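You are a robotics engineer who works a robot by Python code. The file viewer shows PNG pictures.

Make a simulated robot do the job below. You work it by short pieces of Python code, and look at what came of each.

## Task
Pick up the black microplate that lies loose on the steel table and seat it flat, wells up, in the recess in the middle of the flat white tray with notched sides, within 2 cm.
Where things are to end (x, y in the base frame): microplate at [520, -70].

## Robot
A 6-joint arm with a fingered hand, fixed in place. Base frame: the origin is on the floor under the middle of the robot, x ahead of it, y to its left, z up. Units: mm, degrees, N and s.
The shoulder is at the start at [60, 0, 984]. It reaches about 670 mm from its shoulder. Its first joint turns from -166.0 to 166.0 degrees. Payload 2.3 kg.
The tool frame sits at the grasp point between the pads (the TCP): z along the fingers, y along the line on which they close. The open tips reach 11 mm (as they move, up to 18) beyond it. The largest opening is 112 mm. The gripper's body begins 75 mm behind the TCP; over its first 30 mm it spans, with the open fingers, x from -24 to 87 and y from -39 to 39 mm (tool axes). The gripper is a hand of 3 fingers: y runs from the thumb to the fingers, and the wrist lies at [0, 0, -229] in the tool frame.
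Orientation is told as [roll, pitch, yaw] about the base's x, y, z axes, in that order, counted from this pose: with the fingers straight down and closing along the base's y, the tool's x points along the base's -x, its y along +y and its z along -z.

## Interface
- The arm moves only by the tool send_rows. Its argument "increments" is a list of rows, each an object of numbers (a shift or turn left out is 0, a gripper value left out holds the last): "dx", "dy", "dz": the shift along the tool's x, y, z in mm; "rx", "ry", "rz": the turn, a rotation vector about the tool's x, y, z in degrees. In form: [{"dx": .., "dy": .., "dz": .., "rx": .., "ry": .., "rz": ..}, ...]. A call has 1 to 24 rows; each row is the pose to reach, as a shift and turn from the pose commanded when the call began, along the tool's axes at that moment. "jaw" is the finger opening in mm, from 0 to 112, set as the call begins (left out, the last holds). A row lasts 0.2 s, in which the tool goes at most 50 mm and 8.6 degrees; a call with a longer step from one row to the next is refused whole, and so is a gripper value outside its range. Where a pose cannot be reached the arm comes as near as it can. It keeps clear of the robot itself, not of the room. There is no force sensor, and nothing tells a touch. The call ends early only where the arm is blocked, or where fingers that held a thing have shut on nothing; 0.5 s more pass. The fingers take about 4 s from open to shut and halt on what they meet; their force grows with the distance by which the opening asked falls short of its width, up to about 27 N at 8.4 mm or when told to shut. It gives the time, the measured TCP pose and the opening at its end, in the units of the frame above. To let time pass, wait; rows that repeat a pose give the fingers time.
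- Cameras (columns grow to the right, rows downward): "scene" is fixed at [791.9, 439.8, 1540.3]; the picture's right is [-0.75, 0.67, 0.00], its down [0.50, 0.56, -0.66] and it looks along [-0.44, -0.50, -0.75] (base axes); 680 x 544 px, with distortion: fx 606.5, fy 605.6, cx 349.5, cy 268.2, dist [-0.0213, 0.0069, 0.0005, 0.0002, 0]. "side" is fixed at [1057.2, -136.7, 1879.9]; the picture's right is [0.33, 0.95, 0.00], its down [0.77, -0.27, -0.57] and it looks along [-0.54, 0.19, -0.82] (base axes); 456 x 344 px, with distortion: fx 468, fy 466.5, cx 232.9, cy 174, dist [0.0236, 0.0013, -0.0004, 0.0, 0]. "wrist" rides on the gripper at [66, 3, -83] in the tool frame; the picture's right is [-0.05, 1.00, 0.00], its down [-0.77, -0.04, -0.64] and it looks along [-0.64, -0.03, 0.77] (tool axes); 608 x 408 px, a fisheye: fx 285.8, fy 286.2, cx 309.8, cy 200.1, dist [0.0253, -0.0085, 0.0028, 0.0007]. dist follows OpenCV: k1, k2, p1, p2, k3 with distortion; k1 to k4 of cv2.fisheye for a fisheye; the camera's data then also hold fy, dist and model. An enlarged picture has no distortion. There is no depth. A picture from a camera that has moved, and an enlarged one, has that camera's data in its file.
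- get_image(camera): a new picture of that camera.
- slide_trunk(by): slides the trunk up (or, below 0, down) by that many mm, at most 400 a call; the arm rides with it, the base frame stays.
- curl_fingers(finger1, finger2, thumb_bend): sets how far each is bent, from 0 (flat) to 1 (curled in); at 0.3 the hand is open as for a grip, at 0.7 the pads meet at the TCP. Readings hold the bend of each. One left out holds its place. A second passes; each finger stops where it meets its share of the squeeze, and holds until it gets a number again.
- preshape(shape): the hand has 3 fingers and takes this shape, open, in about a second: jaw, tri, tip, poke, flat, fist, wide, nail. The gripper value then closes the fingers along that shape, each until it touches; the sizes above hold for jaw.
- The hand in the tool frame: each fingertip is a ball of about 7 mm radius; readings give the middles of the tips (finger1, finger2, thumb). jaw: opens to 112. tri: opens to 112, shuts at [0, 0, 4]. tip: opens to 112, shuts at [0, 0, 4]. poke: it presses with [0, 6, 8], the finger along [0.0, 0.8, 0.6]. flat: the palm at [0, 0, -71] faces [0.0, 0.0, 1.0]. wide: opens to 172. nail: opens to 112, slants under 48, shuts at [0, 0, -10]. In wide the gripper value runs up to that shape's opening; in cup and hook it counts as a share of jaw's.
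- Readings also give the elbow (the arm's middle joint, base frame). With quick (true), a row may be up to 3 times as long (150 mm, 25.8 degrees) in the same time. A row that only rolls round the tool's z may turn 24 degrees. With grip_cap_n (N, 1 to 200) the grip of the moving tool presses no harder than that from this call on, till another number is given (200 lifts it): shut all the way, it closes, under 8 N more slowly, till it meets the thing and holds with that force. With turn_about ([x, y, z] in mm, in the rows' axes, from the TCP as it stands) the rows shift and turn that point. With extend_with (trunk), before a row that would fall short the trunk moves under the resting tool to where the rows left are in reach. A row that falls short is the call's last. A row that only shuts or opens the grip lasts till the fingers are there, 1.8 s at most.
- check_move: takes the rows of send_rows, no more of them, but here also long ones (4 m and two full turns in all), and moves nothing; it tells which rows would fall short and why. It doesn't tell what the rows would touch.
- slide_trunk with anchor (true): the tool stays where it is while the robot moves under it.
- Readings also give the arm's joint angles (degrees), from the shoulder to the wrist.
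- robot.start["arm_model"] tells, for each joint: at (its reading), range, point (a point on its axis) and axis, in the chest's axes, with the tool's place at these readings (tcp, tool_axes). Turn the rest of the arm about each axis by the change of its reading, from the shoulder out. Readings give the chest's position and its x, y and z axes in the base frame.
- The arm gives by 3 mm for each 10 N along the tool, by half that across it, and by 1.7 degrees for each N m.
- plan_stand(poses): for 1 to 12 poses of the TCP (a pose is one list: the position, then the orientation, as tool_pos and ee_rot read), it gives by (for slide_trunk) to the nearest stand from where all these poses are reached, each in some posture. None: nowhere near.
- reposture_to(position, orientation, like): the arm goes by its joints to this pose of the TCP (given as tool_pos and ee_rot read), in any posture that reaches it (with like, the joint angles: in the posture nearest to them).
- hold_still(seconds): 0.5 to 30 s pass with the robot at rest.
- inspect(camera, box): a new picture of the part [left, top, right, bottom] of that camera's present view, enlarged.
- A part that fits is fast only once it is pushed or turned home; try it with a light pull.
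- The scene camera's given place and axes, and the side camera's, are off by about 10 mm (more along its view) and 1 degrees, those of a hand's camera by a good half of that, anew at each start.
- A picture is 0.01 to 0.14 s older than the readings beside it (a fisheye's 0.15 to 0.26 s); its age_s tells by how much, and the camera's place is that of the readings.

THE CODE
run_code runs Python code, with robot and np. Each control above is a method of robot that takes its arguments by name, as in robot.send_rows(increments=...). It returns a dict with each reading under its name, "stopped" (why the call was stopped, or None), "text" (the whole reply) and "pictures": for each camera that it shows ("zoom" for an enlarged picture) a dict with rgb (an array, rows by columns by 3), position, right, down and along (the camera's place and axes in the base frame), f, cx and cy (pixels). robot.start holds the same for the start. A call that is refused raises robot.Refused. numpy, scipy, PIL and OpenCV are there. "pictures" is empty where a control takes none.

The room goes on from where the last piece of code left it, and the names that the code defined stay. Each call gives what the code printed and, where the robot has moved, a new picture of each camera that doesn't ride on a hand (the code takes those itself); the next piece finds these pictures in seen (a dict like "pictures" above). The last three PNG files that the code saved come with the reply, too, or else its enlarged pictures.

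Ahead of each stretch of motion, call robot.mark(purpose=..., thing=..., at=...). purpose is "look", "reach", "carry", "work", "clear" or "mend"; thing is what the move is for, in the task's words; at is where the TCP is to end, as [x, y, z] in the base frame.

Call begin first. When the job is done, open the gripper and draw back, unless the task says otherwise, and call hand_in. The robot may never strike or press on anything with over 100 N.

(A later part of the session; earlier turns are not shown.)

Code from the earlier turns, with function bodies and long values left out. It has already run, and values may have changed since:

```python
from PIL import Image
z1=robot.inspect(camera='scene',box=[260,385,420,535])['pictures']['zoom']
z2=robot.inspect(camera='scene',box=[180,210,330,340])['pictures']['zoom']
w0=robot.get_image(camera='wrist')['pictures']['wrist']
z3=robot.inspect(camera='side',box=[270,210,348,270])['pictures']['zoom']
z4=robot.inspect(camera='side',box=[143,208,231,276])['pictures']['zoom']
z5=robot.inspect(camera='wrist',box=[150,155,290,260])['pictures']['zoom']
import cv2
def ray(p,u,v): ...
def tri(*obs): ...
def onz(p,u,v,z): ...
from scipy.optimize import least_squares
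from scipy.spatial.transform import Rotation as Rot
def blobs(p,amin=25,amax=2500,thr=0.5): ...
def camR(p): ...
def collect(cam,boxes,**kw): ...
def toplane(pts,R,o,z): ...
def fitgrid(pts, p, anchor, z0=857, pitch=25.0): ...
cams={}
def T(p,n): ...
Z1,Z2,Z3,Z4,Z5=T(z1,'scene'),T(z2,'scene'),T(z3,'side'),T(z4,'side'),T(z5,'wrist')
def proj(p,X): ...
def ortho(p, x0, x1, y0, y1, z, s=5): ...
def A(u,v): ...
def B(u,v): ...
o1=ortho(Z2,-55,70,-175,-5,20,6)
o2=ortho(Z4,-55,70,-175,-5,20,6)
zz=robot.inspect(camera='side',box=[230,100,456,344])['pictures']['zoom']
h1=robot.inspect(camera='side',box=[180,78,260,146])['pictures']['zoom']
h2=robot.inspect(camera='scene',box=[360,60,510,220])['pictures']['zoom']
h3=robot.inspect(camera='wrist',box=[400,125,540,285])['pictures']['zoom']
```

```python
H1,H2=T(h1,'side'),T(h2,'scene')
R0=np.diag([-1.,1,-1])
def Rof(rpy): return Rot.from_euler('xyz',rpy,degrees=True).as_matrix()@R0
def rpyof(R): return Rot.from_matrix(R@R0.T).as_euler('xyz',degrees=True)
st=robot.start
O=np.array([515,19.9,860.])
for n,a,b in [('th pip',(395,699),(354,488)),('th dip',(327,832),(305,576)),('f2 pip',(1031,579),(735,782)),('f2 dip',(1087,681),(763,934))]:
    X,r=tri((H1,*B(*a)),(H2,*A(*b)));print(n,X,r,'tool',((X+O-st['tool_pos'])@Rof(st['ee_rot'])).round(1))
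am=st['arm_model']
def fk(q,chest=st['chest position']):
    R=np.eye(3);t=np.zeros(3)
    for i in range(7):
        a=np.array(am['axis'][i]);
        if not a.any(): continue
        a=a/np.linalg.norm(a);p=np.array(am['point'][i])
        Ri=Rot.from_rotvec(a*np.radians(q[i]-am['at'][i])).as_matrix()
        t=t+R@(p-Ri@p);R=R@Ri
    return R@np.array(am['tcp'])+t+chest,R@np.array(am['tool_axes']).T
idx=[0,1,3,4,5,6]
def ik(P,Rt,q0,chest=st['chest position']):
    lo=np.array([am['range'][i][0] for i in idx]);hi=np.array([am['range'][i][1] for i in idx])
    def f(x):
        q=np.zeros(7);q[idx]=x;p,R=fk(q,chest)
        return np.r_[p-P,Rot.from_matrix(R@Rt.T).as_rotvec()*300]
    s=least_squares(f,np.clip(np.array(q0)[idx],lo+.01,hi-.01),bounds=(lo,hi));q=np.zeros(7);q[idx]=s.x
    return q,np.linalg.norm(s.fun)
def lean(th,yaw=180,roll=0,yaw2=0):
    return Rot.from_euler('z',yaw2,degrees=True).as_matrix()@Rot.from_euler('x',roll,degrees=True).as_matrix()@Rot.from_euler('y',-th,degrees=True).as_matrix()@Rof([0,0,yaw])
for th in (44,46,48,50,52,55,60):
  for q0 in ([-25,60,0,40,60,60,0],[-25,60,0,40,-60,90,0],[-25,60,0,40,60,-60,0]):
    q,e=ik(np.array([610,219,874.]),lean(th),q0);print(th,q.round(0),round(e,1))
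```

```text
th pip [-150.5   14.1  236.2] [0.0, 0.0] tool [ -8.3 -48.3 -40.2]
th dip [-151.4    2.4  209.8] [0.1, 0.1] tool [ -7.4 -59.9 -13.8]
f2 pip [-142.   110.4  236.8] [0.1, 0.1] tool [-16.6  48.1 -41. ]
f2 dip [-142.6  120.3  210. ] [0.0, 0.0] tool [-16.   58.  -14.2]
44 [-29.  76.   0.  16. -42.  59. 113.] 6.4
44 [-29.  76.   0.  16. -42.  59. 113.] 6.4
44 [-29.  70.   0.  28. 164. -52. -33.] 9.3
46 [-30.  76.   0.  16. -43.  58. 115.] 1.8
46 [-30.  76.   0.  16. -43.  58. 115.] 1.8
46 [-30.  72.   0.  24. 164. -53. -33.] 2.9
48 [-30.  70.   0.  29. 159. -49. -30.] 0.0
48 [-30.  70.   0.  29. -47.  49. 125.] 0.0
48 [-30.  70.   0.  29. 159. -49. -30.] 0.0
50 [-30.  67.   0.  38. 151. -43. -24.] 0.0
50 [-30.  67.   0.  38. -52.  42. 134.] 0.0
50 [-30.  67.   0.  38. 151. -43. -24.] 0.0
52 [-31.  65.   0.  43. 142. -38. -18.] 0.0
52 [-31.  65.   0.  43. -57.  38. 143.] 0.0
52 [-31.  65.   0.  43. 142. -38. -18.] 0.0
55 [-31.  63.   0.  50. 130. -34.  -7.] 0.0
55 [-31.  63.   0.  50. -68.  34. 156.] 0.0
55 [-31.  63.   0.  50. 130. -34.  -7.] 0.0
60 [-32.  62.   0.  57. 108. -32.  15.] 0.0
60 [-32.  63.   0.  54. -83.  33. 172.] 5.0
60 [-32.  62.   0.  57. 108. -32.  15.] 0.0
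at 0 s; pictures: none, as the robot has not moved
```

```python
def graspR(th,tw=4.1):
    return lean(th)@Rot.from_euler('z',-tw,degrees=True).as_matrix()
Rg=graspR(52);print((Rg@np.array([-10,138,0.])).round(1))
c=np.array([-5,0,1.])
for th in (51,53,55):
  Rg=graspR(th)
  Pp=np.array([610+9,219,869.])-Rg@c;Pq=Pp+[-90,-289,16]
  path=[Pp,Pp+[-10,0,25],Pp+[-40,-40,40],Pp+[-60,-100,40],Pp+[-70,-160,40],Pp+[-75,-190,40],Pp+[-80,-220,40],Pp+[-85,-250,40],Pq+[0,0,20],Pq]
  for dz in (-80,-40,0,40,80,120):
    for q0 in ([-30,70,0,29,-47,49,125],[-30,70,0,29,159,-49,-30]):
        q=q0;out=[];em=0
        for P in path:
            q,e=ik(P,Rg,q,np.array(st['chest position'])+[0,0,dz]);out.append(q);em=max(em,e)
        out=np.array(out)
        print(th,dz,'err',round(em,1),'j3',out[0,3].round(),'j4',out[:,4].round().astype(int),'j5',out[:,5].round().astype(int),'j6',out[[0,-1],6].round())
```

```text
[-1.000e-01 -1.384e+02 -1.000e-01]
51 -80 err 10.3 j3 16.0 j4 [-45 -46 -46 -43 -31 -20  -5  12  29  40] j5 [60 65 47 32 23 20 18 19 21 17] j6 [108.  29.]
51 -80 err 40.3 j3 22.0 j4 [164 164 158 153 161 164 164 164 164 164] j5 [-57 -58 -47 -32 -23 -19 -15 -12  -8  -3] j6 [-38. -80.]
51 -40 err 3.4 j3 16.0 j4 [-46 -46 -52 -55 -48 -34  -2  35  58  81] j5 [56 61 37 24 14 10  7  9 14 12] j6 [112. -10.]
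51 -40 err 16.9 j3 16.0 j4 [164 164 147 137 140 151 164 164  58  81] j5 [-56 -58 -38 -24 -14 -10  -6  -3  14  12] j6 [-38. -10.]
51 0 err 5.1 j3 22.0 j4 [-48 -51 -61 -76 -84 -85   0 -51 -68 -49] j5 [ 48  45  31  19  10   5  -4  -7 -13 -15] j6 [121. 133.]
51 0 err 0.0 j3 22.0 j4 [157 153 134 114  91  66   0 -51 -68 -49] j5 [-49 -46 -31 -19 -10  -5  -4  -7 -13 -15] j6 [-34. 133.]
51 40 err 22.8 j3 26.0 j4 [-52 -56 -74 -83 -84 -85   3 -17 -36 -28] j5 [ 42  39  27  18   9   4 -14 -15 -18 -22] j6 [130. 115.]
51 40 err 0.0 j3 26.0 j4 [150 144 119  87  48  26   3 -17 -36 -28] j5 [-42 -39 -27 -18 -14 -13 -14 -15 -18 -22] j6 [-28. 115.]
51 80 err 122.7 j3 16.0 j4 [-52 -48 -47 -41 -31 -24 -17 -10  -1   2] j5 [42 53 60 62 63 64 64 65 66 62] j6 [130.  46.]
51 80 err 128.3 j3 16.0 j4 [150 160 164 164 164 164 164 161 145 148] j5 [-42 -53 -59 -60 -58 -56  22  24  26  29] j6 [-29. -88.]
51 120 err 123.5 j3 16.0 j4 [-56 -50 -48 -42 -30 -23 -14  -6   5   8] j5 [37 47 53 54 54 54 55 56 57 52] j6 [138.  44.]
51 120 err 143.1 j3 16.0 j4 [143 155 160 164 164 164 164 164 150 151] j5 [-37 -47 -53 -54 -51 -49 -46 -43  33  36] j6 [-24. -94.]
53 -80 err 5.5 j3 16.0 j4 [-47 -47 -50 -49 -37 -24  -3  19  39  56] j5 [59 63 43 29 19 15 14 14 18 14] j6 [110.  15.]
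53 -80 err 37.3 j3 17.0 j4 [164 164 152 146 153 164 164 164 164  56] j5 [-58 -59 -43 -29 -19 -15 -11  -8  -4  14] j6 [-38.  15.]
53 -40 err 0.0 j3 24.0 j4 [-49 -50 -58 -65 -65 -58   0  68  78 102] j5 [50 49 34 22 11  6  2  6 13 13] j6 [120. -31.]
53 -40 err 1.7 j3 24.0 j4 [157 156 140 126 121 125 164  68  78 102] j5 [-50 -50 -35 -22 -11  -6  -2   6  13  13] j6 [-34. -31.]
53 0 err 13.8 j3 34.0 j4 [-55 -56 -70 -84 -85 -85   2 -29 -51 -38] j5 [ 41  41  29  19  10   5  -8 -10 -15 -19] j6 [133. 124.]
53 0 err 0.0 j3 34.0 j4 [147 145 125 100  67  38   2 -29 -51 -38] j5 [-41 -41 -29 -19 -11  -9  -8 -10 -15 -19] j6 [-26. 124.]
53 40 err 31.5 j3 35.0 j4 [-60 -63 -83 -83 -84 -85   4 -11 -29 -22] j5 [ 36  35  26  19   9   4 -18 -20 -22 -26] j6 [142. 111.]
53 40 err 0.0 j3 35.0 j4 [139 136 109  74  40  22   4 -11 -29 -22] j5 [-36 -35 -26 -20 -18 -18 -18 -20 -22 -26] j6 [-20. 111.]
53 80 err 47.5 j3 29.0 j4 [-62 -69 -83 -83 -84 -85   7  -4 -17 -14] j5 [ 35  32  26  19   9   4 -27 -29 -30 -34] j6 [146. 106.]
53 80 err 0.0 j3 29.0 j4 [135 127  94  58  30  18   7  -4 -17 -14] j5 [-35 -32 -25 -24 -25 -26 -27 -29 -30 -34] j6 [-17. 106.]
53 120 err 128.6 j3 16.0 j4 [-60 -53 -51 -44 -32 -23 -13  -4   8  13] j5 [36 46 51 52 51 51 51 53 54 49] j6 [142.  41.]
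53 120 err 153.0 j3 16.0 j4 [138 151 156 163 164 164 164 164 164 164] j5 [-36 -46 -51 -52 -49 -46 -44 -41 -35 -30] j6 [-19. -66.]
55 -80 err 103.7 j3 16.0 j4 [-49 -49 -48 -43 -35 -30 -25 -20 -13 -11] j5 [57 65 76 82 84 85 87 88 88 86] j6 [112.  46.]
55 -80 err 34.6 j3 16.0 j4 [162 161 145 137 141 154 164 164 164  75] j5 [-57 -58 -39 -26 -16 -11  -8  -4  -1  13] j6 [-37.  -3.]
55 -40 err 3.4 j3 35.0 j4 [-55 -55 -65 -77 -85 -86   0 -63 -75 -54] j5 [ 43  44  32  21  11   5  -2  -6 -13 -15] j6 [130. 139.]
55 -40 err 0.0 j3 35.0 j4 [148 148 132 114  96  78   0 -63 -75 -54] j5 [-43 -44 -32 -21 -11  -6  -2  -6 -13 -15] j6 [-27. 139.]
55 0 err 22.4 j3 40.0 j4 [-61 -62 -79 -84 -85 -85   3 -19 -40 -30] j5 [ 37  37  28  20  10   5 -13 -15 -19 -23] j6 [142. 117.]
55 0 err 0.0 j3 40.0 j4 [138 137 115  86  51  28   3 -19 -40 -30] j5 [-37 -37 -28 -20 -14 -13 -13 -15 -19 -23] j6 [-19. 117.]
55 40 err 40.2 j3 40.0 j4 [-68 -71 -84 -84 -85 -85   6  -8 -23 -18] j5 [ 33  33  27  19  10   5 -23 -24 -27 -31] j6 [152. 109.]
55 40 err 0.0 j3 40.0 j4 [129 126  99  65  35  20   6  -8 -23 -18] j5 [-33 -33 -26 -23 -22 -22 -23 -24 -27 -31] j6 [-11. 109.]
55 80 err 56.2 j3 35.0 j4 [-72 -78 -83 -83 -84 -85   8  -2 -14 -11] j5 [ 32  31  27  19   9   4 -32 -33 -35 -39] j6 [157. 105.]
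55 80 err 0.0 j3 35.0 j4 [124 118  85  53  29  18   8  -2 -14 -11] j5 [-32 -31 -27 -28 -30 -31 -32 -33 -35 -39] j6 [ -6. 105.]
55 120 err 133.6 j3 16.0 j4 [-65 -56 -54 -47 -34 -24 -12  -1  13  18] j5 [35 44 50 50 48 47 48 49 51 46] j6 [147.  37.]
55 120 err 154.6 j3 16.0 j4 [133 147 152 159 164 164 164 164 164 164] j5 [-35 -44 -50 -50 -47 -44 -41 -38 -32 -26] j6 [-15. -68.]
at 0 s; pictures: none, as the robot has not moved
```

```python
def overlay(p,r,O,sc=2,extra=None):
    im=cv2.resize(p['rgb'],None,fx=sc,fy=sc,interpolation=cv2.INTER_CUBIC).copy()
    R=Rof(r['ee_rot'])
    for t in r['fingertips']:
        X=np.array(r['tool_pos'])+R@np.array(t)-O
        uv=proj(p,X)[0];d=(X-p['position'])@p['along']
        v=X-p['position'];v/=np.linalg.norm(v);a=np.cross(v,[0,0,1]);a/=np.linalg.norm(a);b=np.cross(v,a)
        cir=proj(p,[X+7*(np.cos(t)*a+np.sin(t)*b) for t in np.linspace(0,6.283,40)])
        cv2.polylines(im,[(((cir+.5)*sc-.5)*16).astype(np.int32)],True,(255,0,0),1,cv2.LINE_AA,4)
    return im
O=np.array([516,19.9,860.])
Image.fromarray(overlay(H1,st,O,3)).save('a.png');Image.fromarray(overlay(H2,st,O,2)).save('b.png')
screw0=tri((H1,*B(766,262)),(H2,*A(526,193)));print(screw0)
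SC,SD,W0=T(st['pictures']['scene'],'scene'),T(st['pictures']['side'],'side'),T(w0,'wrist')
ZZ=T(zz,'side')
print('rack base',[(onz(ZZ,*A(*a),3)+O).round() for a in [(366,575),(634,634)]])
print('rack top',tri((ZZ,*A(438,526)),(SC,123,391)),tri((ZZ,*A(478,607)),(SC,45,431)))
print('pink',[(onz(ZZ,*A(*a),10)+O).round() for a in [(308,501),(352,594),(167,553)]])
print('pole',(onz(ZZ,*A(672,278),0)+O).round())
for z in (300,400,450): print(z,'shelf edge',(onz(SD,380,72,z)+O).round(),(onz(SC,478,340,z)+O).round(),(onz(SC,520,225,z)+O).round())
```

```text
(array([-129.6,   65.2,  328.7]), [0.1, 0.1])
rack base [array([727.,  82., 863.]), array([838., 260., 863.])]
rack top (array([248.6,  80.6, 183.9]), [4.2, 4.2]) (array([314.2,  79.1, 198.3]), [1.0, 1.0])
pink [array([656.,  59., 870.]), array([740.,  64., 870.]), array([661., -62., 870.])]
pole [558. 453. 860.]
300 shelf edge [ 403.  447. 1160.] [ 552.  316. 1160.] [ 434.  263. 1160.]
400 shelf edge [ 493.  367. 1260.] [ 615.  348. 1260.] [ 528.  309. 1260.]
450 shelf edge [ 538.  327. 1310.] [ 647.  364. 1310.] [ 576.  332. 1310.]
at 0 s; pictures: a.png, b.png
```

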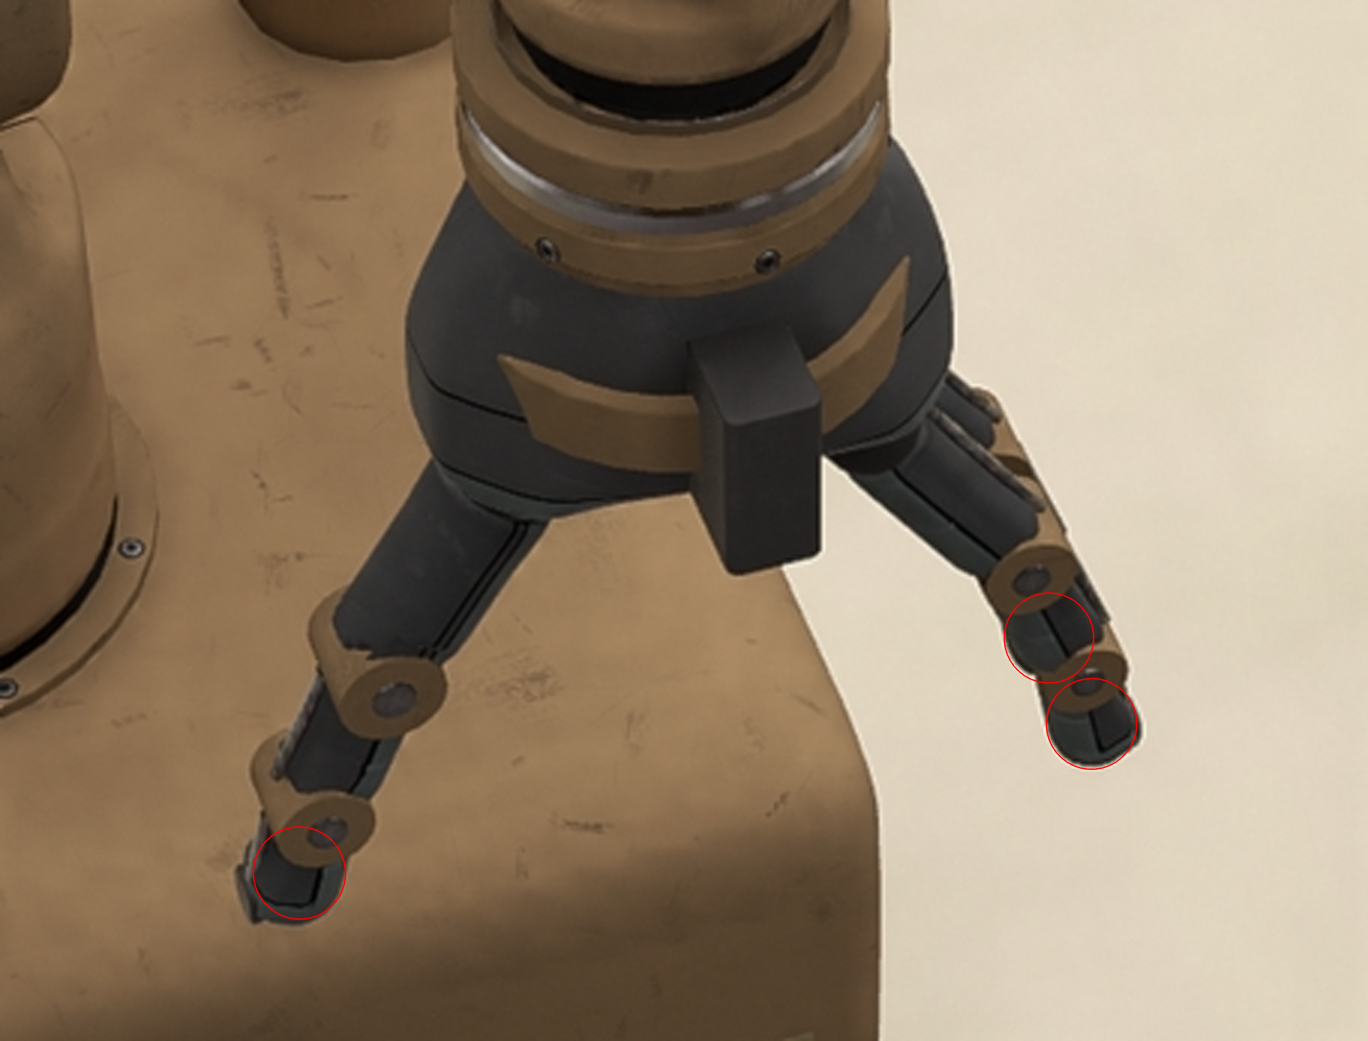

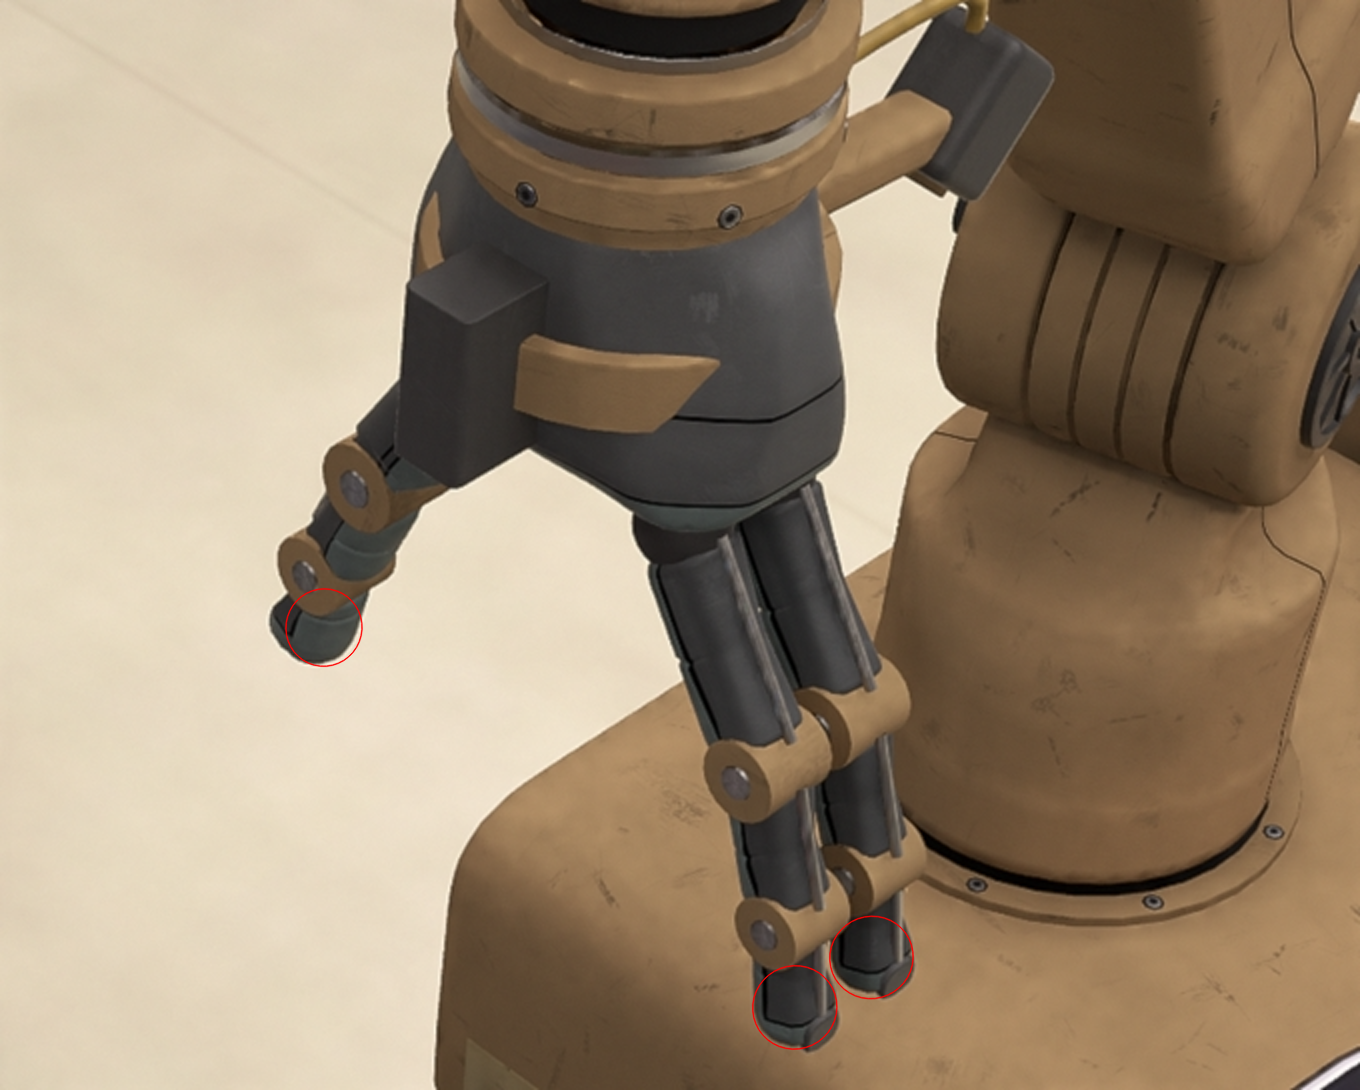

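```python
cmdP=np.array(st['tool_pos'],float);cmdR=Rof(st['ee_rot'])
def mkrows(poses):
    rows=[]
    for P,R in poses:
        d=cmdR.T@(np.array(P)-cmdP);r=Rot.from_matrix(cmdR.T@R).as_rotvec(degrees=True)
        rows.append(dict(zip(('dx','dy','dz','rx','ry','rz'),[round(float(v),3) for v in (*d,*r)])))
    return rows
def go(poses,**kw):
    global cmdP,cmdR,last
    last=robot.send_rows(increments=mkrows(poses),**kw)
    cmdP,cmdR=np.array(poses[-1][0],float),poses[-1][1]
    print(last['text']);return last
print('table edge',(onz(SD,300,162,0)+O).round())
plate0=np.array([95.1,199.05,0])+O
TH=16
Re=lean(TH)
ct=np.array([0,-62,-4.2]);cf=np.array([-10,62,-7.]);cm=(ct+cf)/2
ax=Re@(ct-cf);ax/=np.linalg.norm(ax);print(ax)
def pivpose(platexy,extra,zt=872.2,xoff=3.0):
    Pe=np.array([platexy[0]+xoff,platexy[1],zt]);C=Pe+Re@cm
    R=Rot.from_rotvec(-ax*np.radians(extra)).as_matrix()@Re
    return C-R@cm,R
for ex in (32,34,36):
    P,R=pivpose(plate0,ex);q,e=ik(P,R,[-30,70,0,29,-47,49,125]);print(ex,P.round(1),rpyof(R).round(1),q.round(),round(e,1))
EX=35
Pg,Rg=pivpose(plate0,EX)
Ppre=Pg+[-22,0,38]
Rl=Rot.from_matrix(Rg@Rof([0,0,180]).T).as_rotvec()
N=24;w=np.ones(N);w[[0,-1]]=.55;w[[1,-2]]=.9;ss=np.cumsum(w)/w.sum()
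poses=[];q=st['joint angles']
for s in ss:
    P=cmdP+(Ppre-cmdP)*s;R=Rot.from_rotvec(Rl*s).as_matrix()@Rof([0,0,-180*s]);poses.append((P,R))
    q,e=ik(P,R,q);print(P.round(),q.round(),round(e,1),'low tip',min((P+R@[0,y,-10])[2] for y in (-95,95)).round(),'cam',(P+R@[87,0,-90]).round())
print(robot.check_move(increments=mkrows(poses))['text'])
```

```text
table edge [383. 300. 860.]
[8.34530351e-02 9.96511575e-01 5.21085623e-04]
32 [615.3 218.9 876.2] [   3.8   47.8 -177.9] [-30.  77.   0.  16. -48.  57. 118.] 5.3
34 [615.3 218.9 876.4] [   4.1   49.8 -177.7] [-31.  77.   0.  16. -50.  56. 120.] 1.2
36 [615.2 218.9 876.7] [   4.5   51.8 -177.4] [-31.  72.   0.  29. -55.  48. 132.] 0.0
[ 362.   85. 1053.] [ -16.   24.    0.   46.  -55.  140. -124.] 0.0 low tip 1062.0 cam [ 273.   92. 1141.]
[ 371.   91. 1047.] [ -17.   24.    0.   47.  -51.  133. -111.] 0.0 low tip 1056.0 cam [ 281.  108. 1132.]
[ 382.   97. 1041.] [-18.  24.   0.  49. -47. 126. -98.] 0.0 low tip 1048.0 cam [ 291.  126. 1122.]
[ 392.  103. 1035.] [-19.  24.   0.  51. -44. 120. -85.] 0.0 low tip 1039.0 cam [ 303.  143. 1113.]
[ 402.  109. 1028.] [-20.  25.   0.  53. -42. 114. -73.] 0.0 low tip 1030.0 cam [ 317.  159. 1104.]
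[ 413.  115. 1022.] [-21.  25.   0.  54. -40. 108. -61.] 0.0 low tip 1019.0 cam [ 331.  175. 1096.]
[ 423.  121. 1016.] [-22.  26.   0.  56. -38. 103. -50.] 0.0 low tip 1008.0 cam [ 347.  189. 1089.]
[ 433.  127. 1010.] [-23.  26.   0.  57. -37.  98. -38.] 0.0 low tip 997.0 cam [ 364.  202. 1082.]
[ 444.  133. 1004.] [-24.  27.   0.  59. -36.  93. -27.] 0.0 low tip 986.0 cam [ 382.  214. 1076.]
[454. 139. 998.] [-25.  28.   0.  60. -36.  88. -16.] 0.0 low tip 975.0 cam [ 400.  224. 1071.]
[464. 145. 991.] [-26.  29.   0.  60. -36.  83.  -5.] 0.0 low tip 964.0 cam [ 418.  233. 1067.]
[475. 151. 985.] [-26.  30.   0.  61. -36.  79.   7.] 0.0 low tip 953.0 cam [ 436.  240. 1064.]
[485. 156. 979.] [-27.  32.   0.  61. -36.  75.  18.] 0.0 low tip 944.0 cam [ 454.  245. 1062.]
[495. 162. 973.] [-28.  33.   0.  62. -37.  71.  29.] 0.0 low tip 935.0 cam [ 471.  249. 1060.]
[506. 168. 967.] [-28.  35.   0.  62. -38.  67.  40.] 0.0 low tip 928.0 cam [ 488.  251. 1059.]
[516. 174. 961.] [-29.  37.   0.  61. -39.  63.  52.] 0.0 low tip 921.0 cam [ 503.  252. 1058.]
[527. 180. 954.] [-30.  39.   0.  61. -41.  60.  63.] 0.0 low tip 916.0 cam [ 518.  251. 1057.]
[537. 186. 948.] [-30.  41.   0.  60. -43.  57.  75.] 0.0 low tip 913.0 cam [ 531.  250. 1056.]
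[547. 192. 942.] [-31.  44.   0.  58. -45.  54.  86.] 0.0 low tip 911.0 cam [ 542.  247. 1055.]
[558. 198. 936.] [-31.  46.   0.  56. -47.  52.  98.] 0.0 low tip 910.0 cam [ 553.  243. 1053.]
[568. 204. 930.] [-32.  49.   0.  54. -50.  50. 109.] 0.0 low tip 910.0 cam [ 562.  238. 1050.]
[578. 210. 924.] [-32.  53.   0.  51. -53.  48. 120.] 0.0 low tip 912.0 cam [ 569.  233. 1046.]
[588. 216. 918.] [-32.  56.   0.  48. -55.  48. 129.] 0.0 low tip 915.0 cam [ 575.  228. 1042.]
[593. 219. 915.] [-33.  58.   0.  45. -57.  47. 135.] 0.0 low tip 916.0 cam [ 578.  225. 1039.]
every row is in reach
fingertips at the last pose, as now bent (base frame): [[602.0, 156.0, 923.0], [590.0, 155.0, 907.0], [597.0, 281.0, 910.0]]
at 0 s; pictures: scene, side
```

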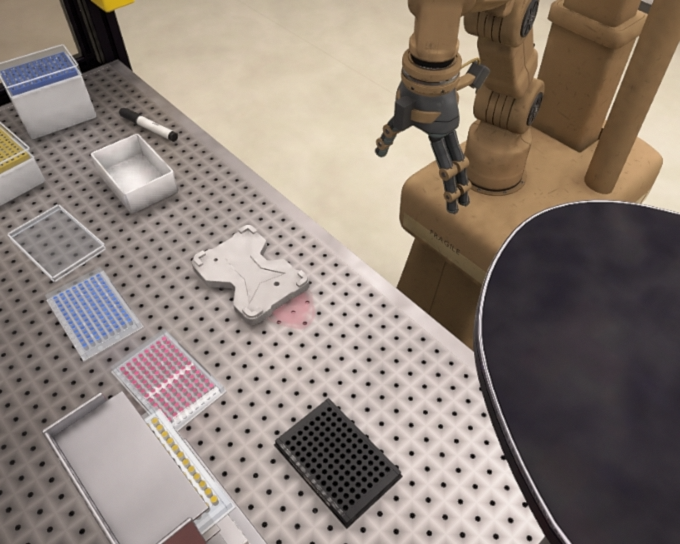

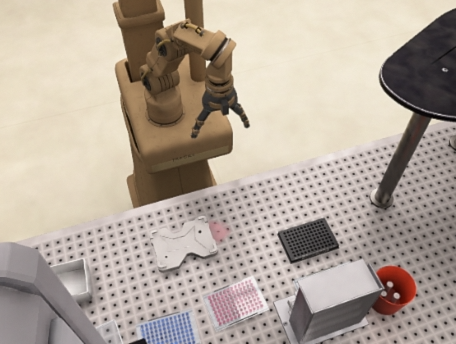

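```python
EX=36.5
Pg,Rg=pivpose(plate0,EX)
Ppre=Pg+[-20,0,35]
Rl=Rot.from_matrix(Rg@Rof([0,0,180]).T).as_rotvec()
poses=[(cmdP+(Ppre-cmdP)*s,Rot.from_rotvec(Rl*s).as_matrix()@Rof([0,0,-180*s])) for s in ss]
print(max(np.degrees(Rot.from_matrix(a[1].T@b[1]).magnitude()) for a,b in zip(poses,poses[1:])))
robot.mark(purpose='reach',thing='black microplate',at=Pg.round(1).tolist())
print(robot.preshape(shape='wide')['text'])
r1=go(poses,jaw=144)
print(Ppre,rpyof(Rg))
w1=robot.get_image(camera='wrist')['pictures']['wrist']
g1=T(robot.inspect(camera='scene',box=[255,345,455,535])['pictures']['zoom'],'scene')
g2=T(robot.inspect(camera='side',box=[255,185,360,270])['pictures']['zoom'],'side')
Image.fromarray(overlay(g1,r1,O,2)).save('a.png');Image.fromarray(overlay(g2,r1,O,3)).save('b.png');Image.fromarray(w1['rgb']).save('c.png')
```

```text
8.169473972082443
time_s: 0.9
tool_pos: [356.3, 82.5, 1055.9]
ee_rot: [-0.2, -0.1, 0.0]
gripper_width: 172.1
shape: wide
bend: [0.0, 0.0, 0.0]
fingertips: [[10.2, 90.8, -15.7], [-9.4, 91.7, -14.6], [0.0, -92.5, -18.3]]
joint angles: [-15.2, 24.0, 0.0, 44.9, -57.3, 144.3, -132.0]
elbow: [172.8, 33.4, 1179.8]
trunk travel left (down, up): [-339.0, 251.0]
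chest position: [-0.6, 1.4, 983.9]
chest axes: [[1.0, 0.0, 0.0004], [0.0, 1.0, -0.0014], [-0.0004, 0.0014, 1.0]]
time_s: 6.9
tool_pos: [596.0, 219.1, 911.7]
ee_rot: [4.4, 52.2, -177.6]
gripper_width: 140.4
shape: wide
bend: [0.13, 0.13, 0.02]
fingertips: [[8.9, 78.5, -5.5], [-9.5, 77.9, -5.0], [0.5, -79.8, -7.0]]
joint angles: [-32.5, 57.5, 0.0, 48.4, -59.6, 44.4, 140.0]
elbow: [236.2, 112.6, 1084.3]
joints allow a turn about the tool's z of: [30.0, -310.0]
trunk travel left (down, up): [-339.0, 251.0]
chest position: [-0.3, 1.9, 983.9]
chest axes: [[1.0, 0.0, 0.0001], [0.0, 1.0, -0.0019], [-0.0001, 0.0019, 1.0]]
[595.23703798 218.8523996  911.7494594 ] [   4.64785899   52.31343839 -177.27238404]
at 7 s; pictures: scene, side, a.png, b.png, c.png
```

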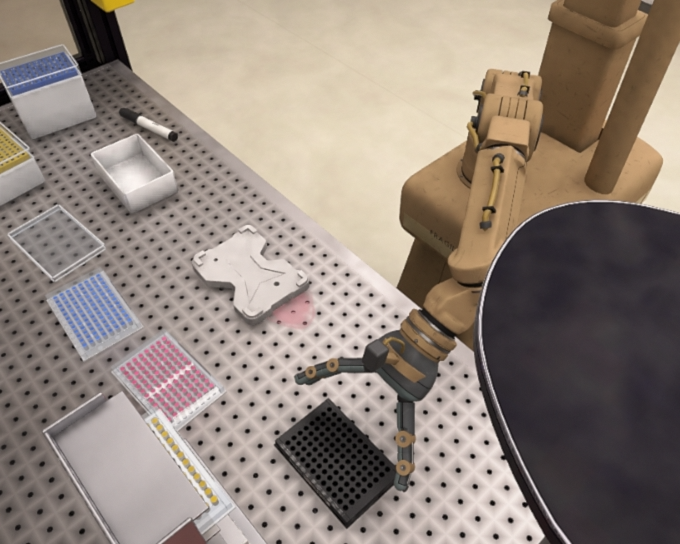

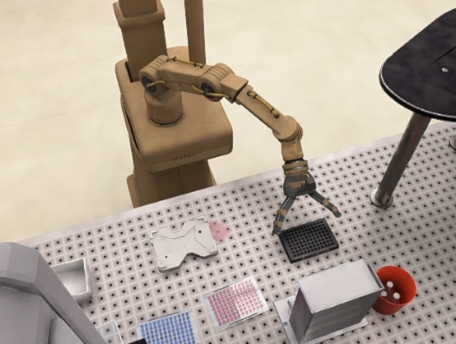

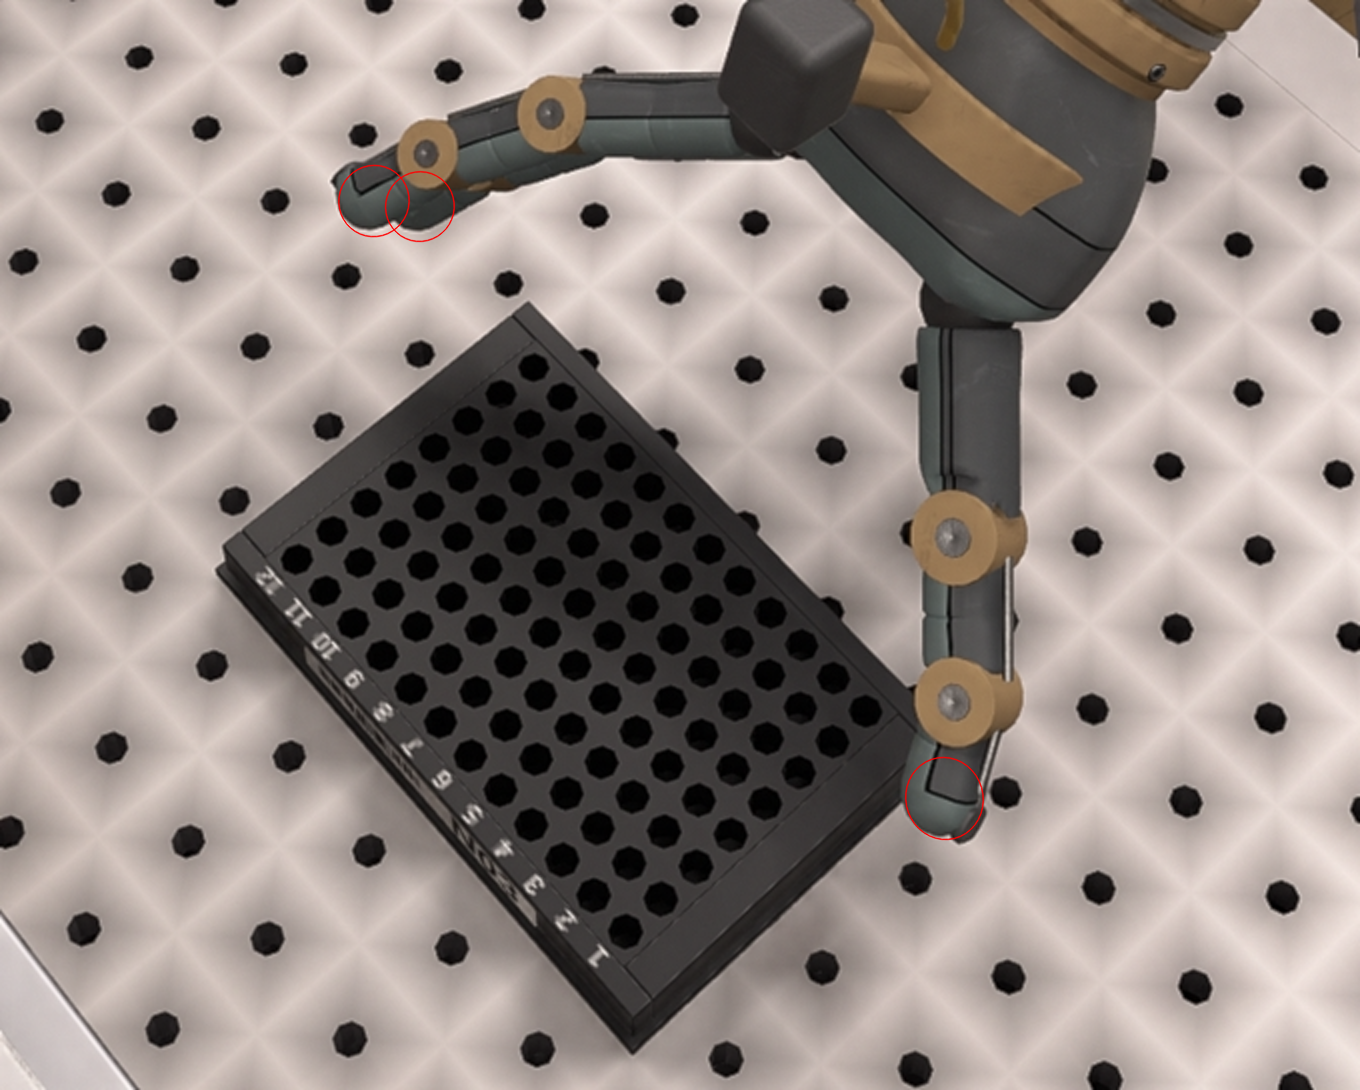

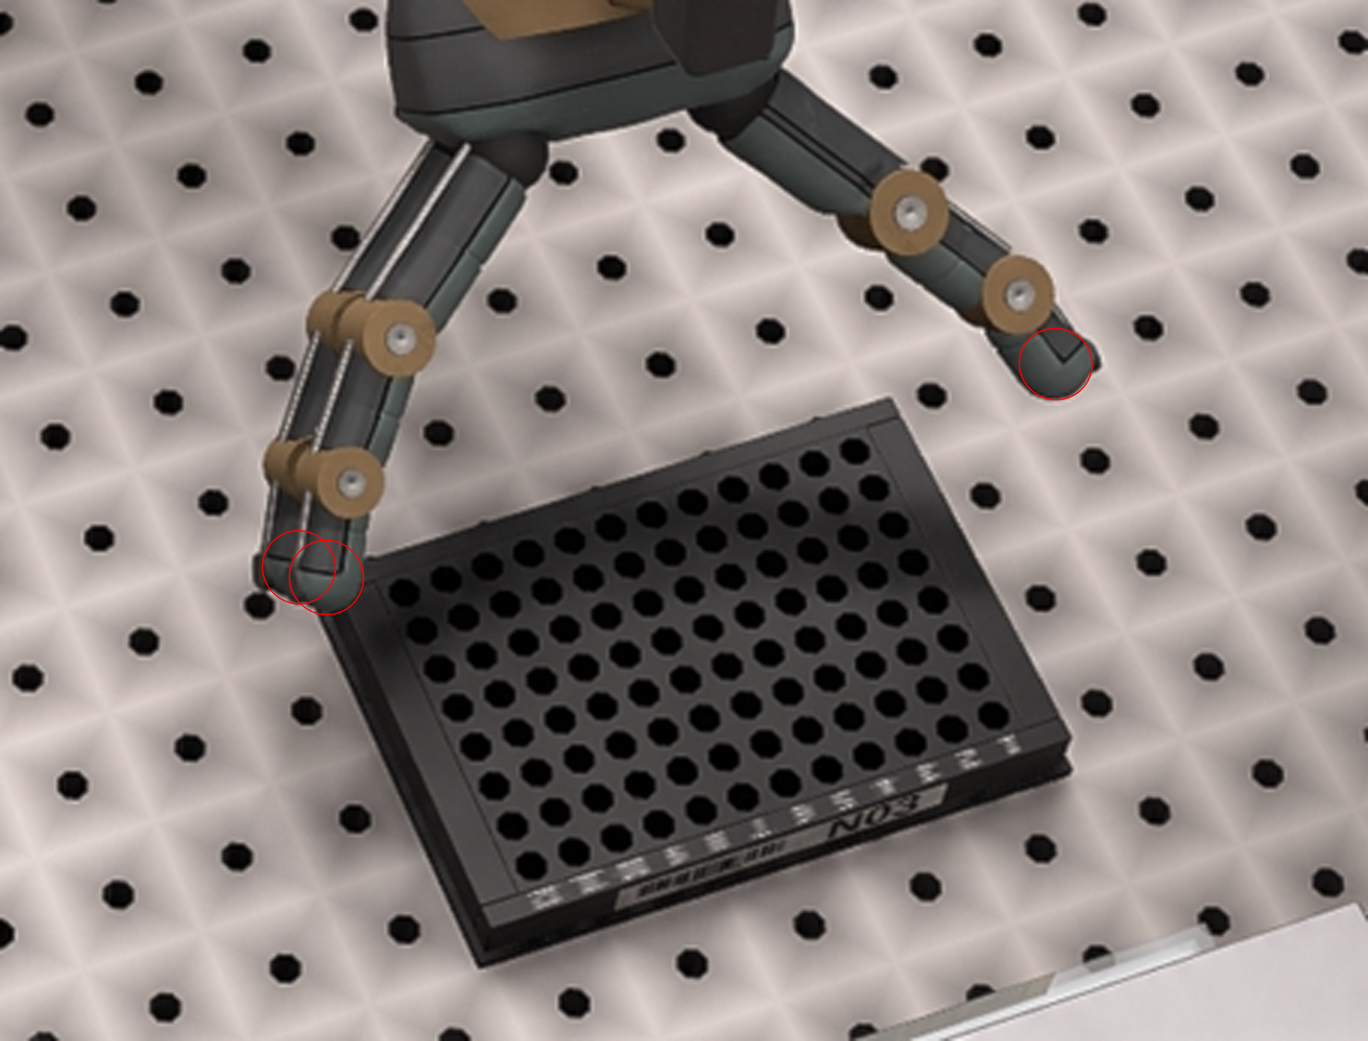

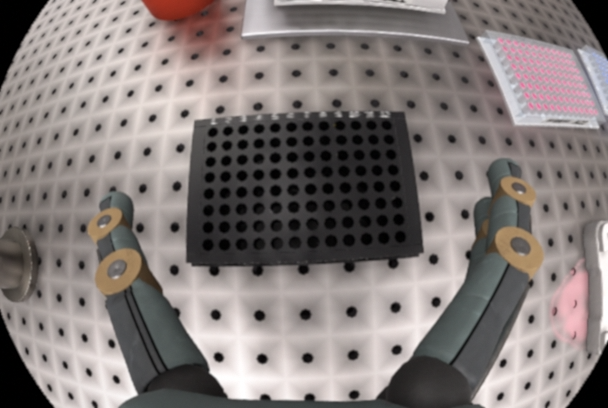

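```python
R1=Rof(r1['ee_rot'])
for n,a,b in [('th pip',(910,213),(952,537)),('th dip',(1019,295),(954,703)),('f1 pip',(401,339),(549,114)),('f1 dip',(353,483),(426,153)),('th tip',(1052,364),(941,796)),('f1 tip',(330,577),(372,195)),('f2 tip',(295,563),(418,196))]:
    X,r=tri((g2,*B(*a)),(g1,*A(*b)));print(n,X,r,'tool',((X+O-r1['tool_pos'])@R1).round(1))
# wrist camera in the tool frame, from the first pose
Rs=Rof(st['ee_rot']);Rtc=Rs.T@cams['wrist'][0];ptc=Rs.T@(cams['wrist'][1]+O-st['tool_pos']);print(ptc)
def wristfit(r,boxes):
    pts,p=collect('wrist',boxes,amax=6000)
    R=Rof(r['ee_rot']);q={'position':np.array(r['tool_pos'])+R@ptc};q['right'],q['down'],q['along']=(R@Rtc).T
    Rc,o,G,_=fitgrid(pts,q,O+np.r_[np.round((np.array(r['tool_pos'])-O)[:2]/25)*25,0])
    o=o+np.r_[np.round((np.array(r['tool_pos'])-O)[:2]/25)*25,0]
    print('cam in tool',(R.T@(o+O-r['tool_pos'])).round(1),'rot diff',Rot.from_matrix(Rc@(R@Rtc).T).as_rotvec(degrees=True).round(2))
    return Rc,o
Rc1,oc1=wristfit(r1,[(200,268,310,378),(300,268,410,378),(120,40,190,110),(190,40,260,110),(260,40,330,110),(330,40,400,110),(400,45,470,115),(420,110,490,180),(115,110,185,180)])
for X,r in ((cams['wrist'][1],st),(oc1,r1)): print((np.array(r['tool_pos'])-X).round(1))
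M=np.block([[np.eye(3),-Rs],[np.eye(3),-R1]]);b=np.r_[st['tool_pos']-cams['wrist'][1]-O+Rs@ptc,r1['tool_pos']-oc1-O+R1@ptc]
print(np.linalg.lstsq(M,b,rcond=1e-2)[0].round(2))
```

```text
th pip [ 51.5 253.7  84.3] [0.0, 0.0] tool [  9.7 -52.4 -44.8]
th dip [ 68.  272.   69.5] [0.1, 0.1] tool [  8.6 -71.6 -23.5]
f1 pip [ 52.7 144.8  97.9] [0.1, 0.1] tool [ 18.4  57.  -47.4]
f1 dip [ 71.1 128.6  83.5] [0.1, 0.1] tool [ 17.9  72.2 -23.4]
th tip [ 76.3 278.6  52.6] [0.1, 0.1] tool [  0.5 -79.2  -6.9]
f1 tip [ 80.3 121.3  67.9] [0.5, 0.5] tool [11.  78.6 -6.3]
f2 tip [ 68.5 120.5  53. ] [0.3, 0.3] tool [-8.  78.9 -6.4]
[ 65.32103265   4.72596251 -84.88027858]
35 35 rms mm 0.027
cam in tool [ 66.2   6.6 -85.2] rot diff [ 0.18 -0.01  0.06]
[581.3  14.9 775.1]
[543.   21.1 755.3]
[-0.19  0.92 -0.33  0.36  0.93 -0.01]
at 7 s; pictures: 066_zoom.png, 067_zoom.png, 068_zoom.png
```

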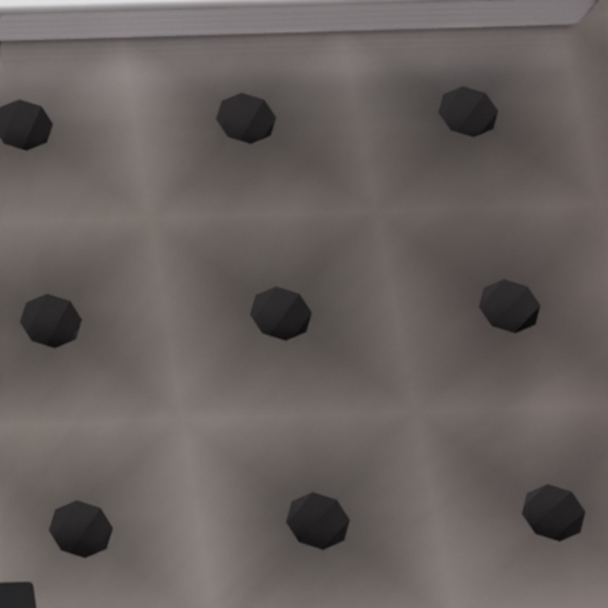

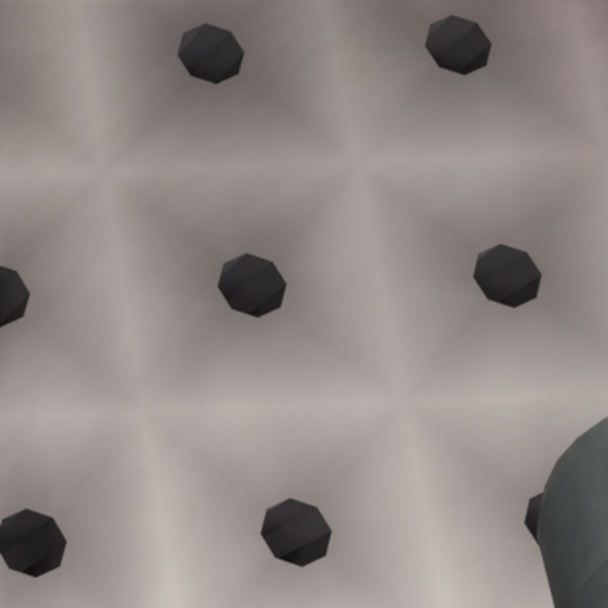

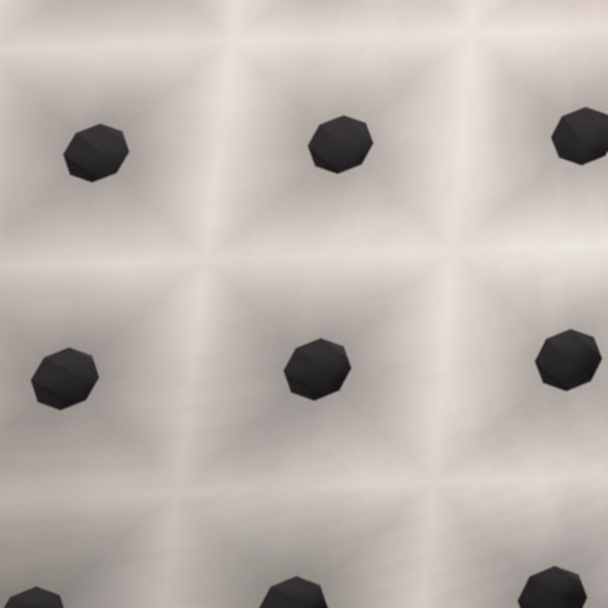

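```python
ct=np.array([0.3,-62,-5.9]);cf=np.array([-9.2,62,-8.6]);cm=(ct+cf)/2
ax=Re@(ct-cf);ax/=np.linalg.norm(ax)
ZT=870.5
Pg,Rg=pivpose(plate0+[-.5,-.3,0],EX,ZT);print(Pg,rpyof(Rg))
from scipy.spatial.transform import Slerp
def line(P1,R1,ss,P0=None,R0_=None):
    P0=cmdP if P0 is None else P0;R0_=cmdR if R0_ is None else R0_
    sl=Slerp([0,1],Rot.from_matrix([R0_,R1]))
    return [(P0+(np.array(P1)-P0)*s,sl(min(s,1)).as_matrix()) for s in ss]
poses=line(Pg,Rg,[.2,.5,.75,.92,1])
chk=robot.check_move(increments=mkrows(poses))['text'];print(chk)
if 'every row' in chk:
    robot.mark(purpose='reach',thing='black microplate',at=Pg.round(1).tolist())
    go(poses,jaw=138)
    r2=go([(Pg,Rg)]*2,jaw=123,grip_cap_n=8)
    def snap(r,b1,b2):
        global g1,g2,w1
        w1=robot.get_image(camera='wrist')['pictures']['wrist']
        g1=T(robot.inspect(camera='scene',box=b1)['pictures']['zoom'],'scene')
        g2=T(robot.inspect(camera='side',box=b2)['pictures']['zoom'],'side')
        Image.fromarray(overlay(g1,r,O,2)).save('a.png');Image.fromarray(overlay(g2,r,O,3)).save('b.png');Image.fromarray(w1['rgb']).resize((1216,816),Image.BICUBIC).save('c.png')
    snap(r2,[255,355,445,535],[255,190,360,270])
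```

```text
[615.7817747  218.47532359 875.34769651] [   4.42883016   52.33070354 -177.38856717]
every row is in reach
fingertips at the last pose, as now bent (base frame): [[617.0, 140.0, 890.0], [604.0, 140.0, 875.0], [611.0, 298.0, 877.0]]
time_s: 8.3
tool_pos: [615.9, 216.7, 876.2]
ee_rot: [4.3, 52.1, -177.6]
gripper_width: 138.6
shape: wide
bend: [0.16, 0.16, 0.06]
fingertips: [[10.4, 76.1, -4.9], [-10.4, 76.6, -3.7], [-0.5, -76.8, -5.2]]
joint angles: [-31.0, 69.7, 0.0, 33.6, -56.5, 45.2, 135.1]
elbow: [252.8, 114.4, 1036.2]
joints allow a turn about the tool's z of: [30.0, -310.0]
trunk travel left (down, up): [-339.0, 251.0]
chest position: [-0.2, 1.9, 983.9]
chest axes: [[1.0, 0.0, 0.0], [0.0, 1.0, -0.0019], [0.0, 0.0019, 1.0]]
time_s: 9.8
tool_pos: [615.6, 219.0, 876.0]
ee_rot: [4.3, 52.2, -177.5]
gripper_width: 117.9
shape: wide
bend: [0.3, 0.22, 0.28]
fingertips: [[9.8, 63.5, 3.0], [-9.3, 70.8, 0.4], [0.0, -67.2, 1.6]]
joint angles: [-31.0, 69.5, 0.0, 33.7, -56.5, 45.2, 135.2]
elbow: [252.8, 114.4, 1036.2]
joints allow a turn about the tool's z of: [30.0, -310.0]
trunk travel left (down, up): [-339.0, 251.0]
chest position: [-0.5, 1.9, 984.0]
chest axes: [[1.0, 0.0, 0.0003], [0.0, 1.0, -0.0019], [-0.0003, 0.0019, 1.0]]
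at 10 s; pictures: scene, side, a.png, b.png, c.png
```

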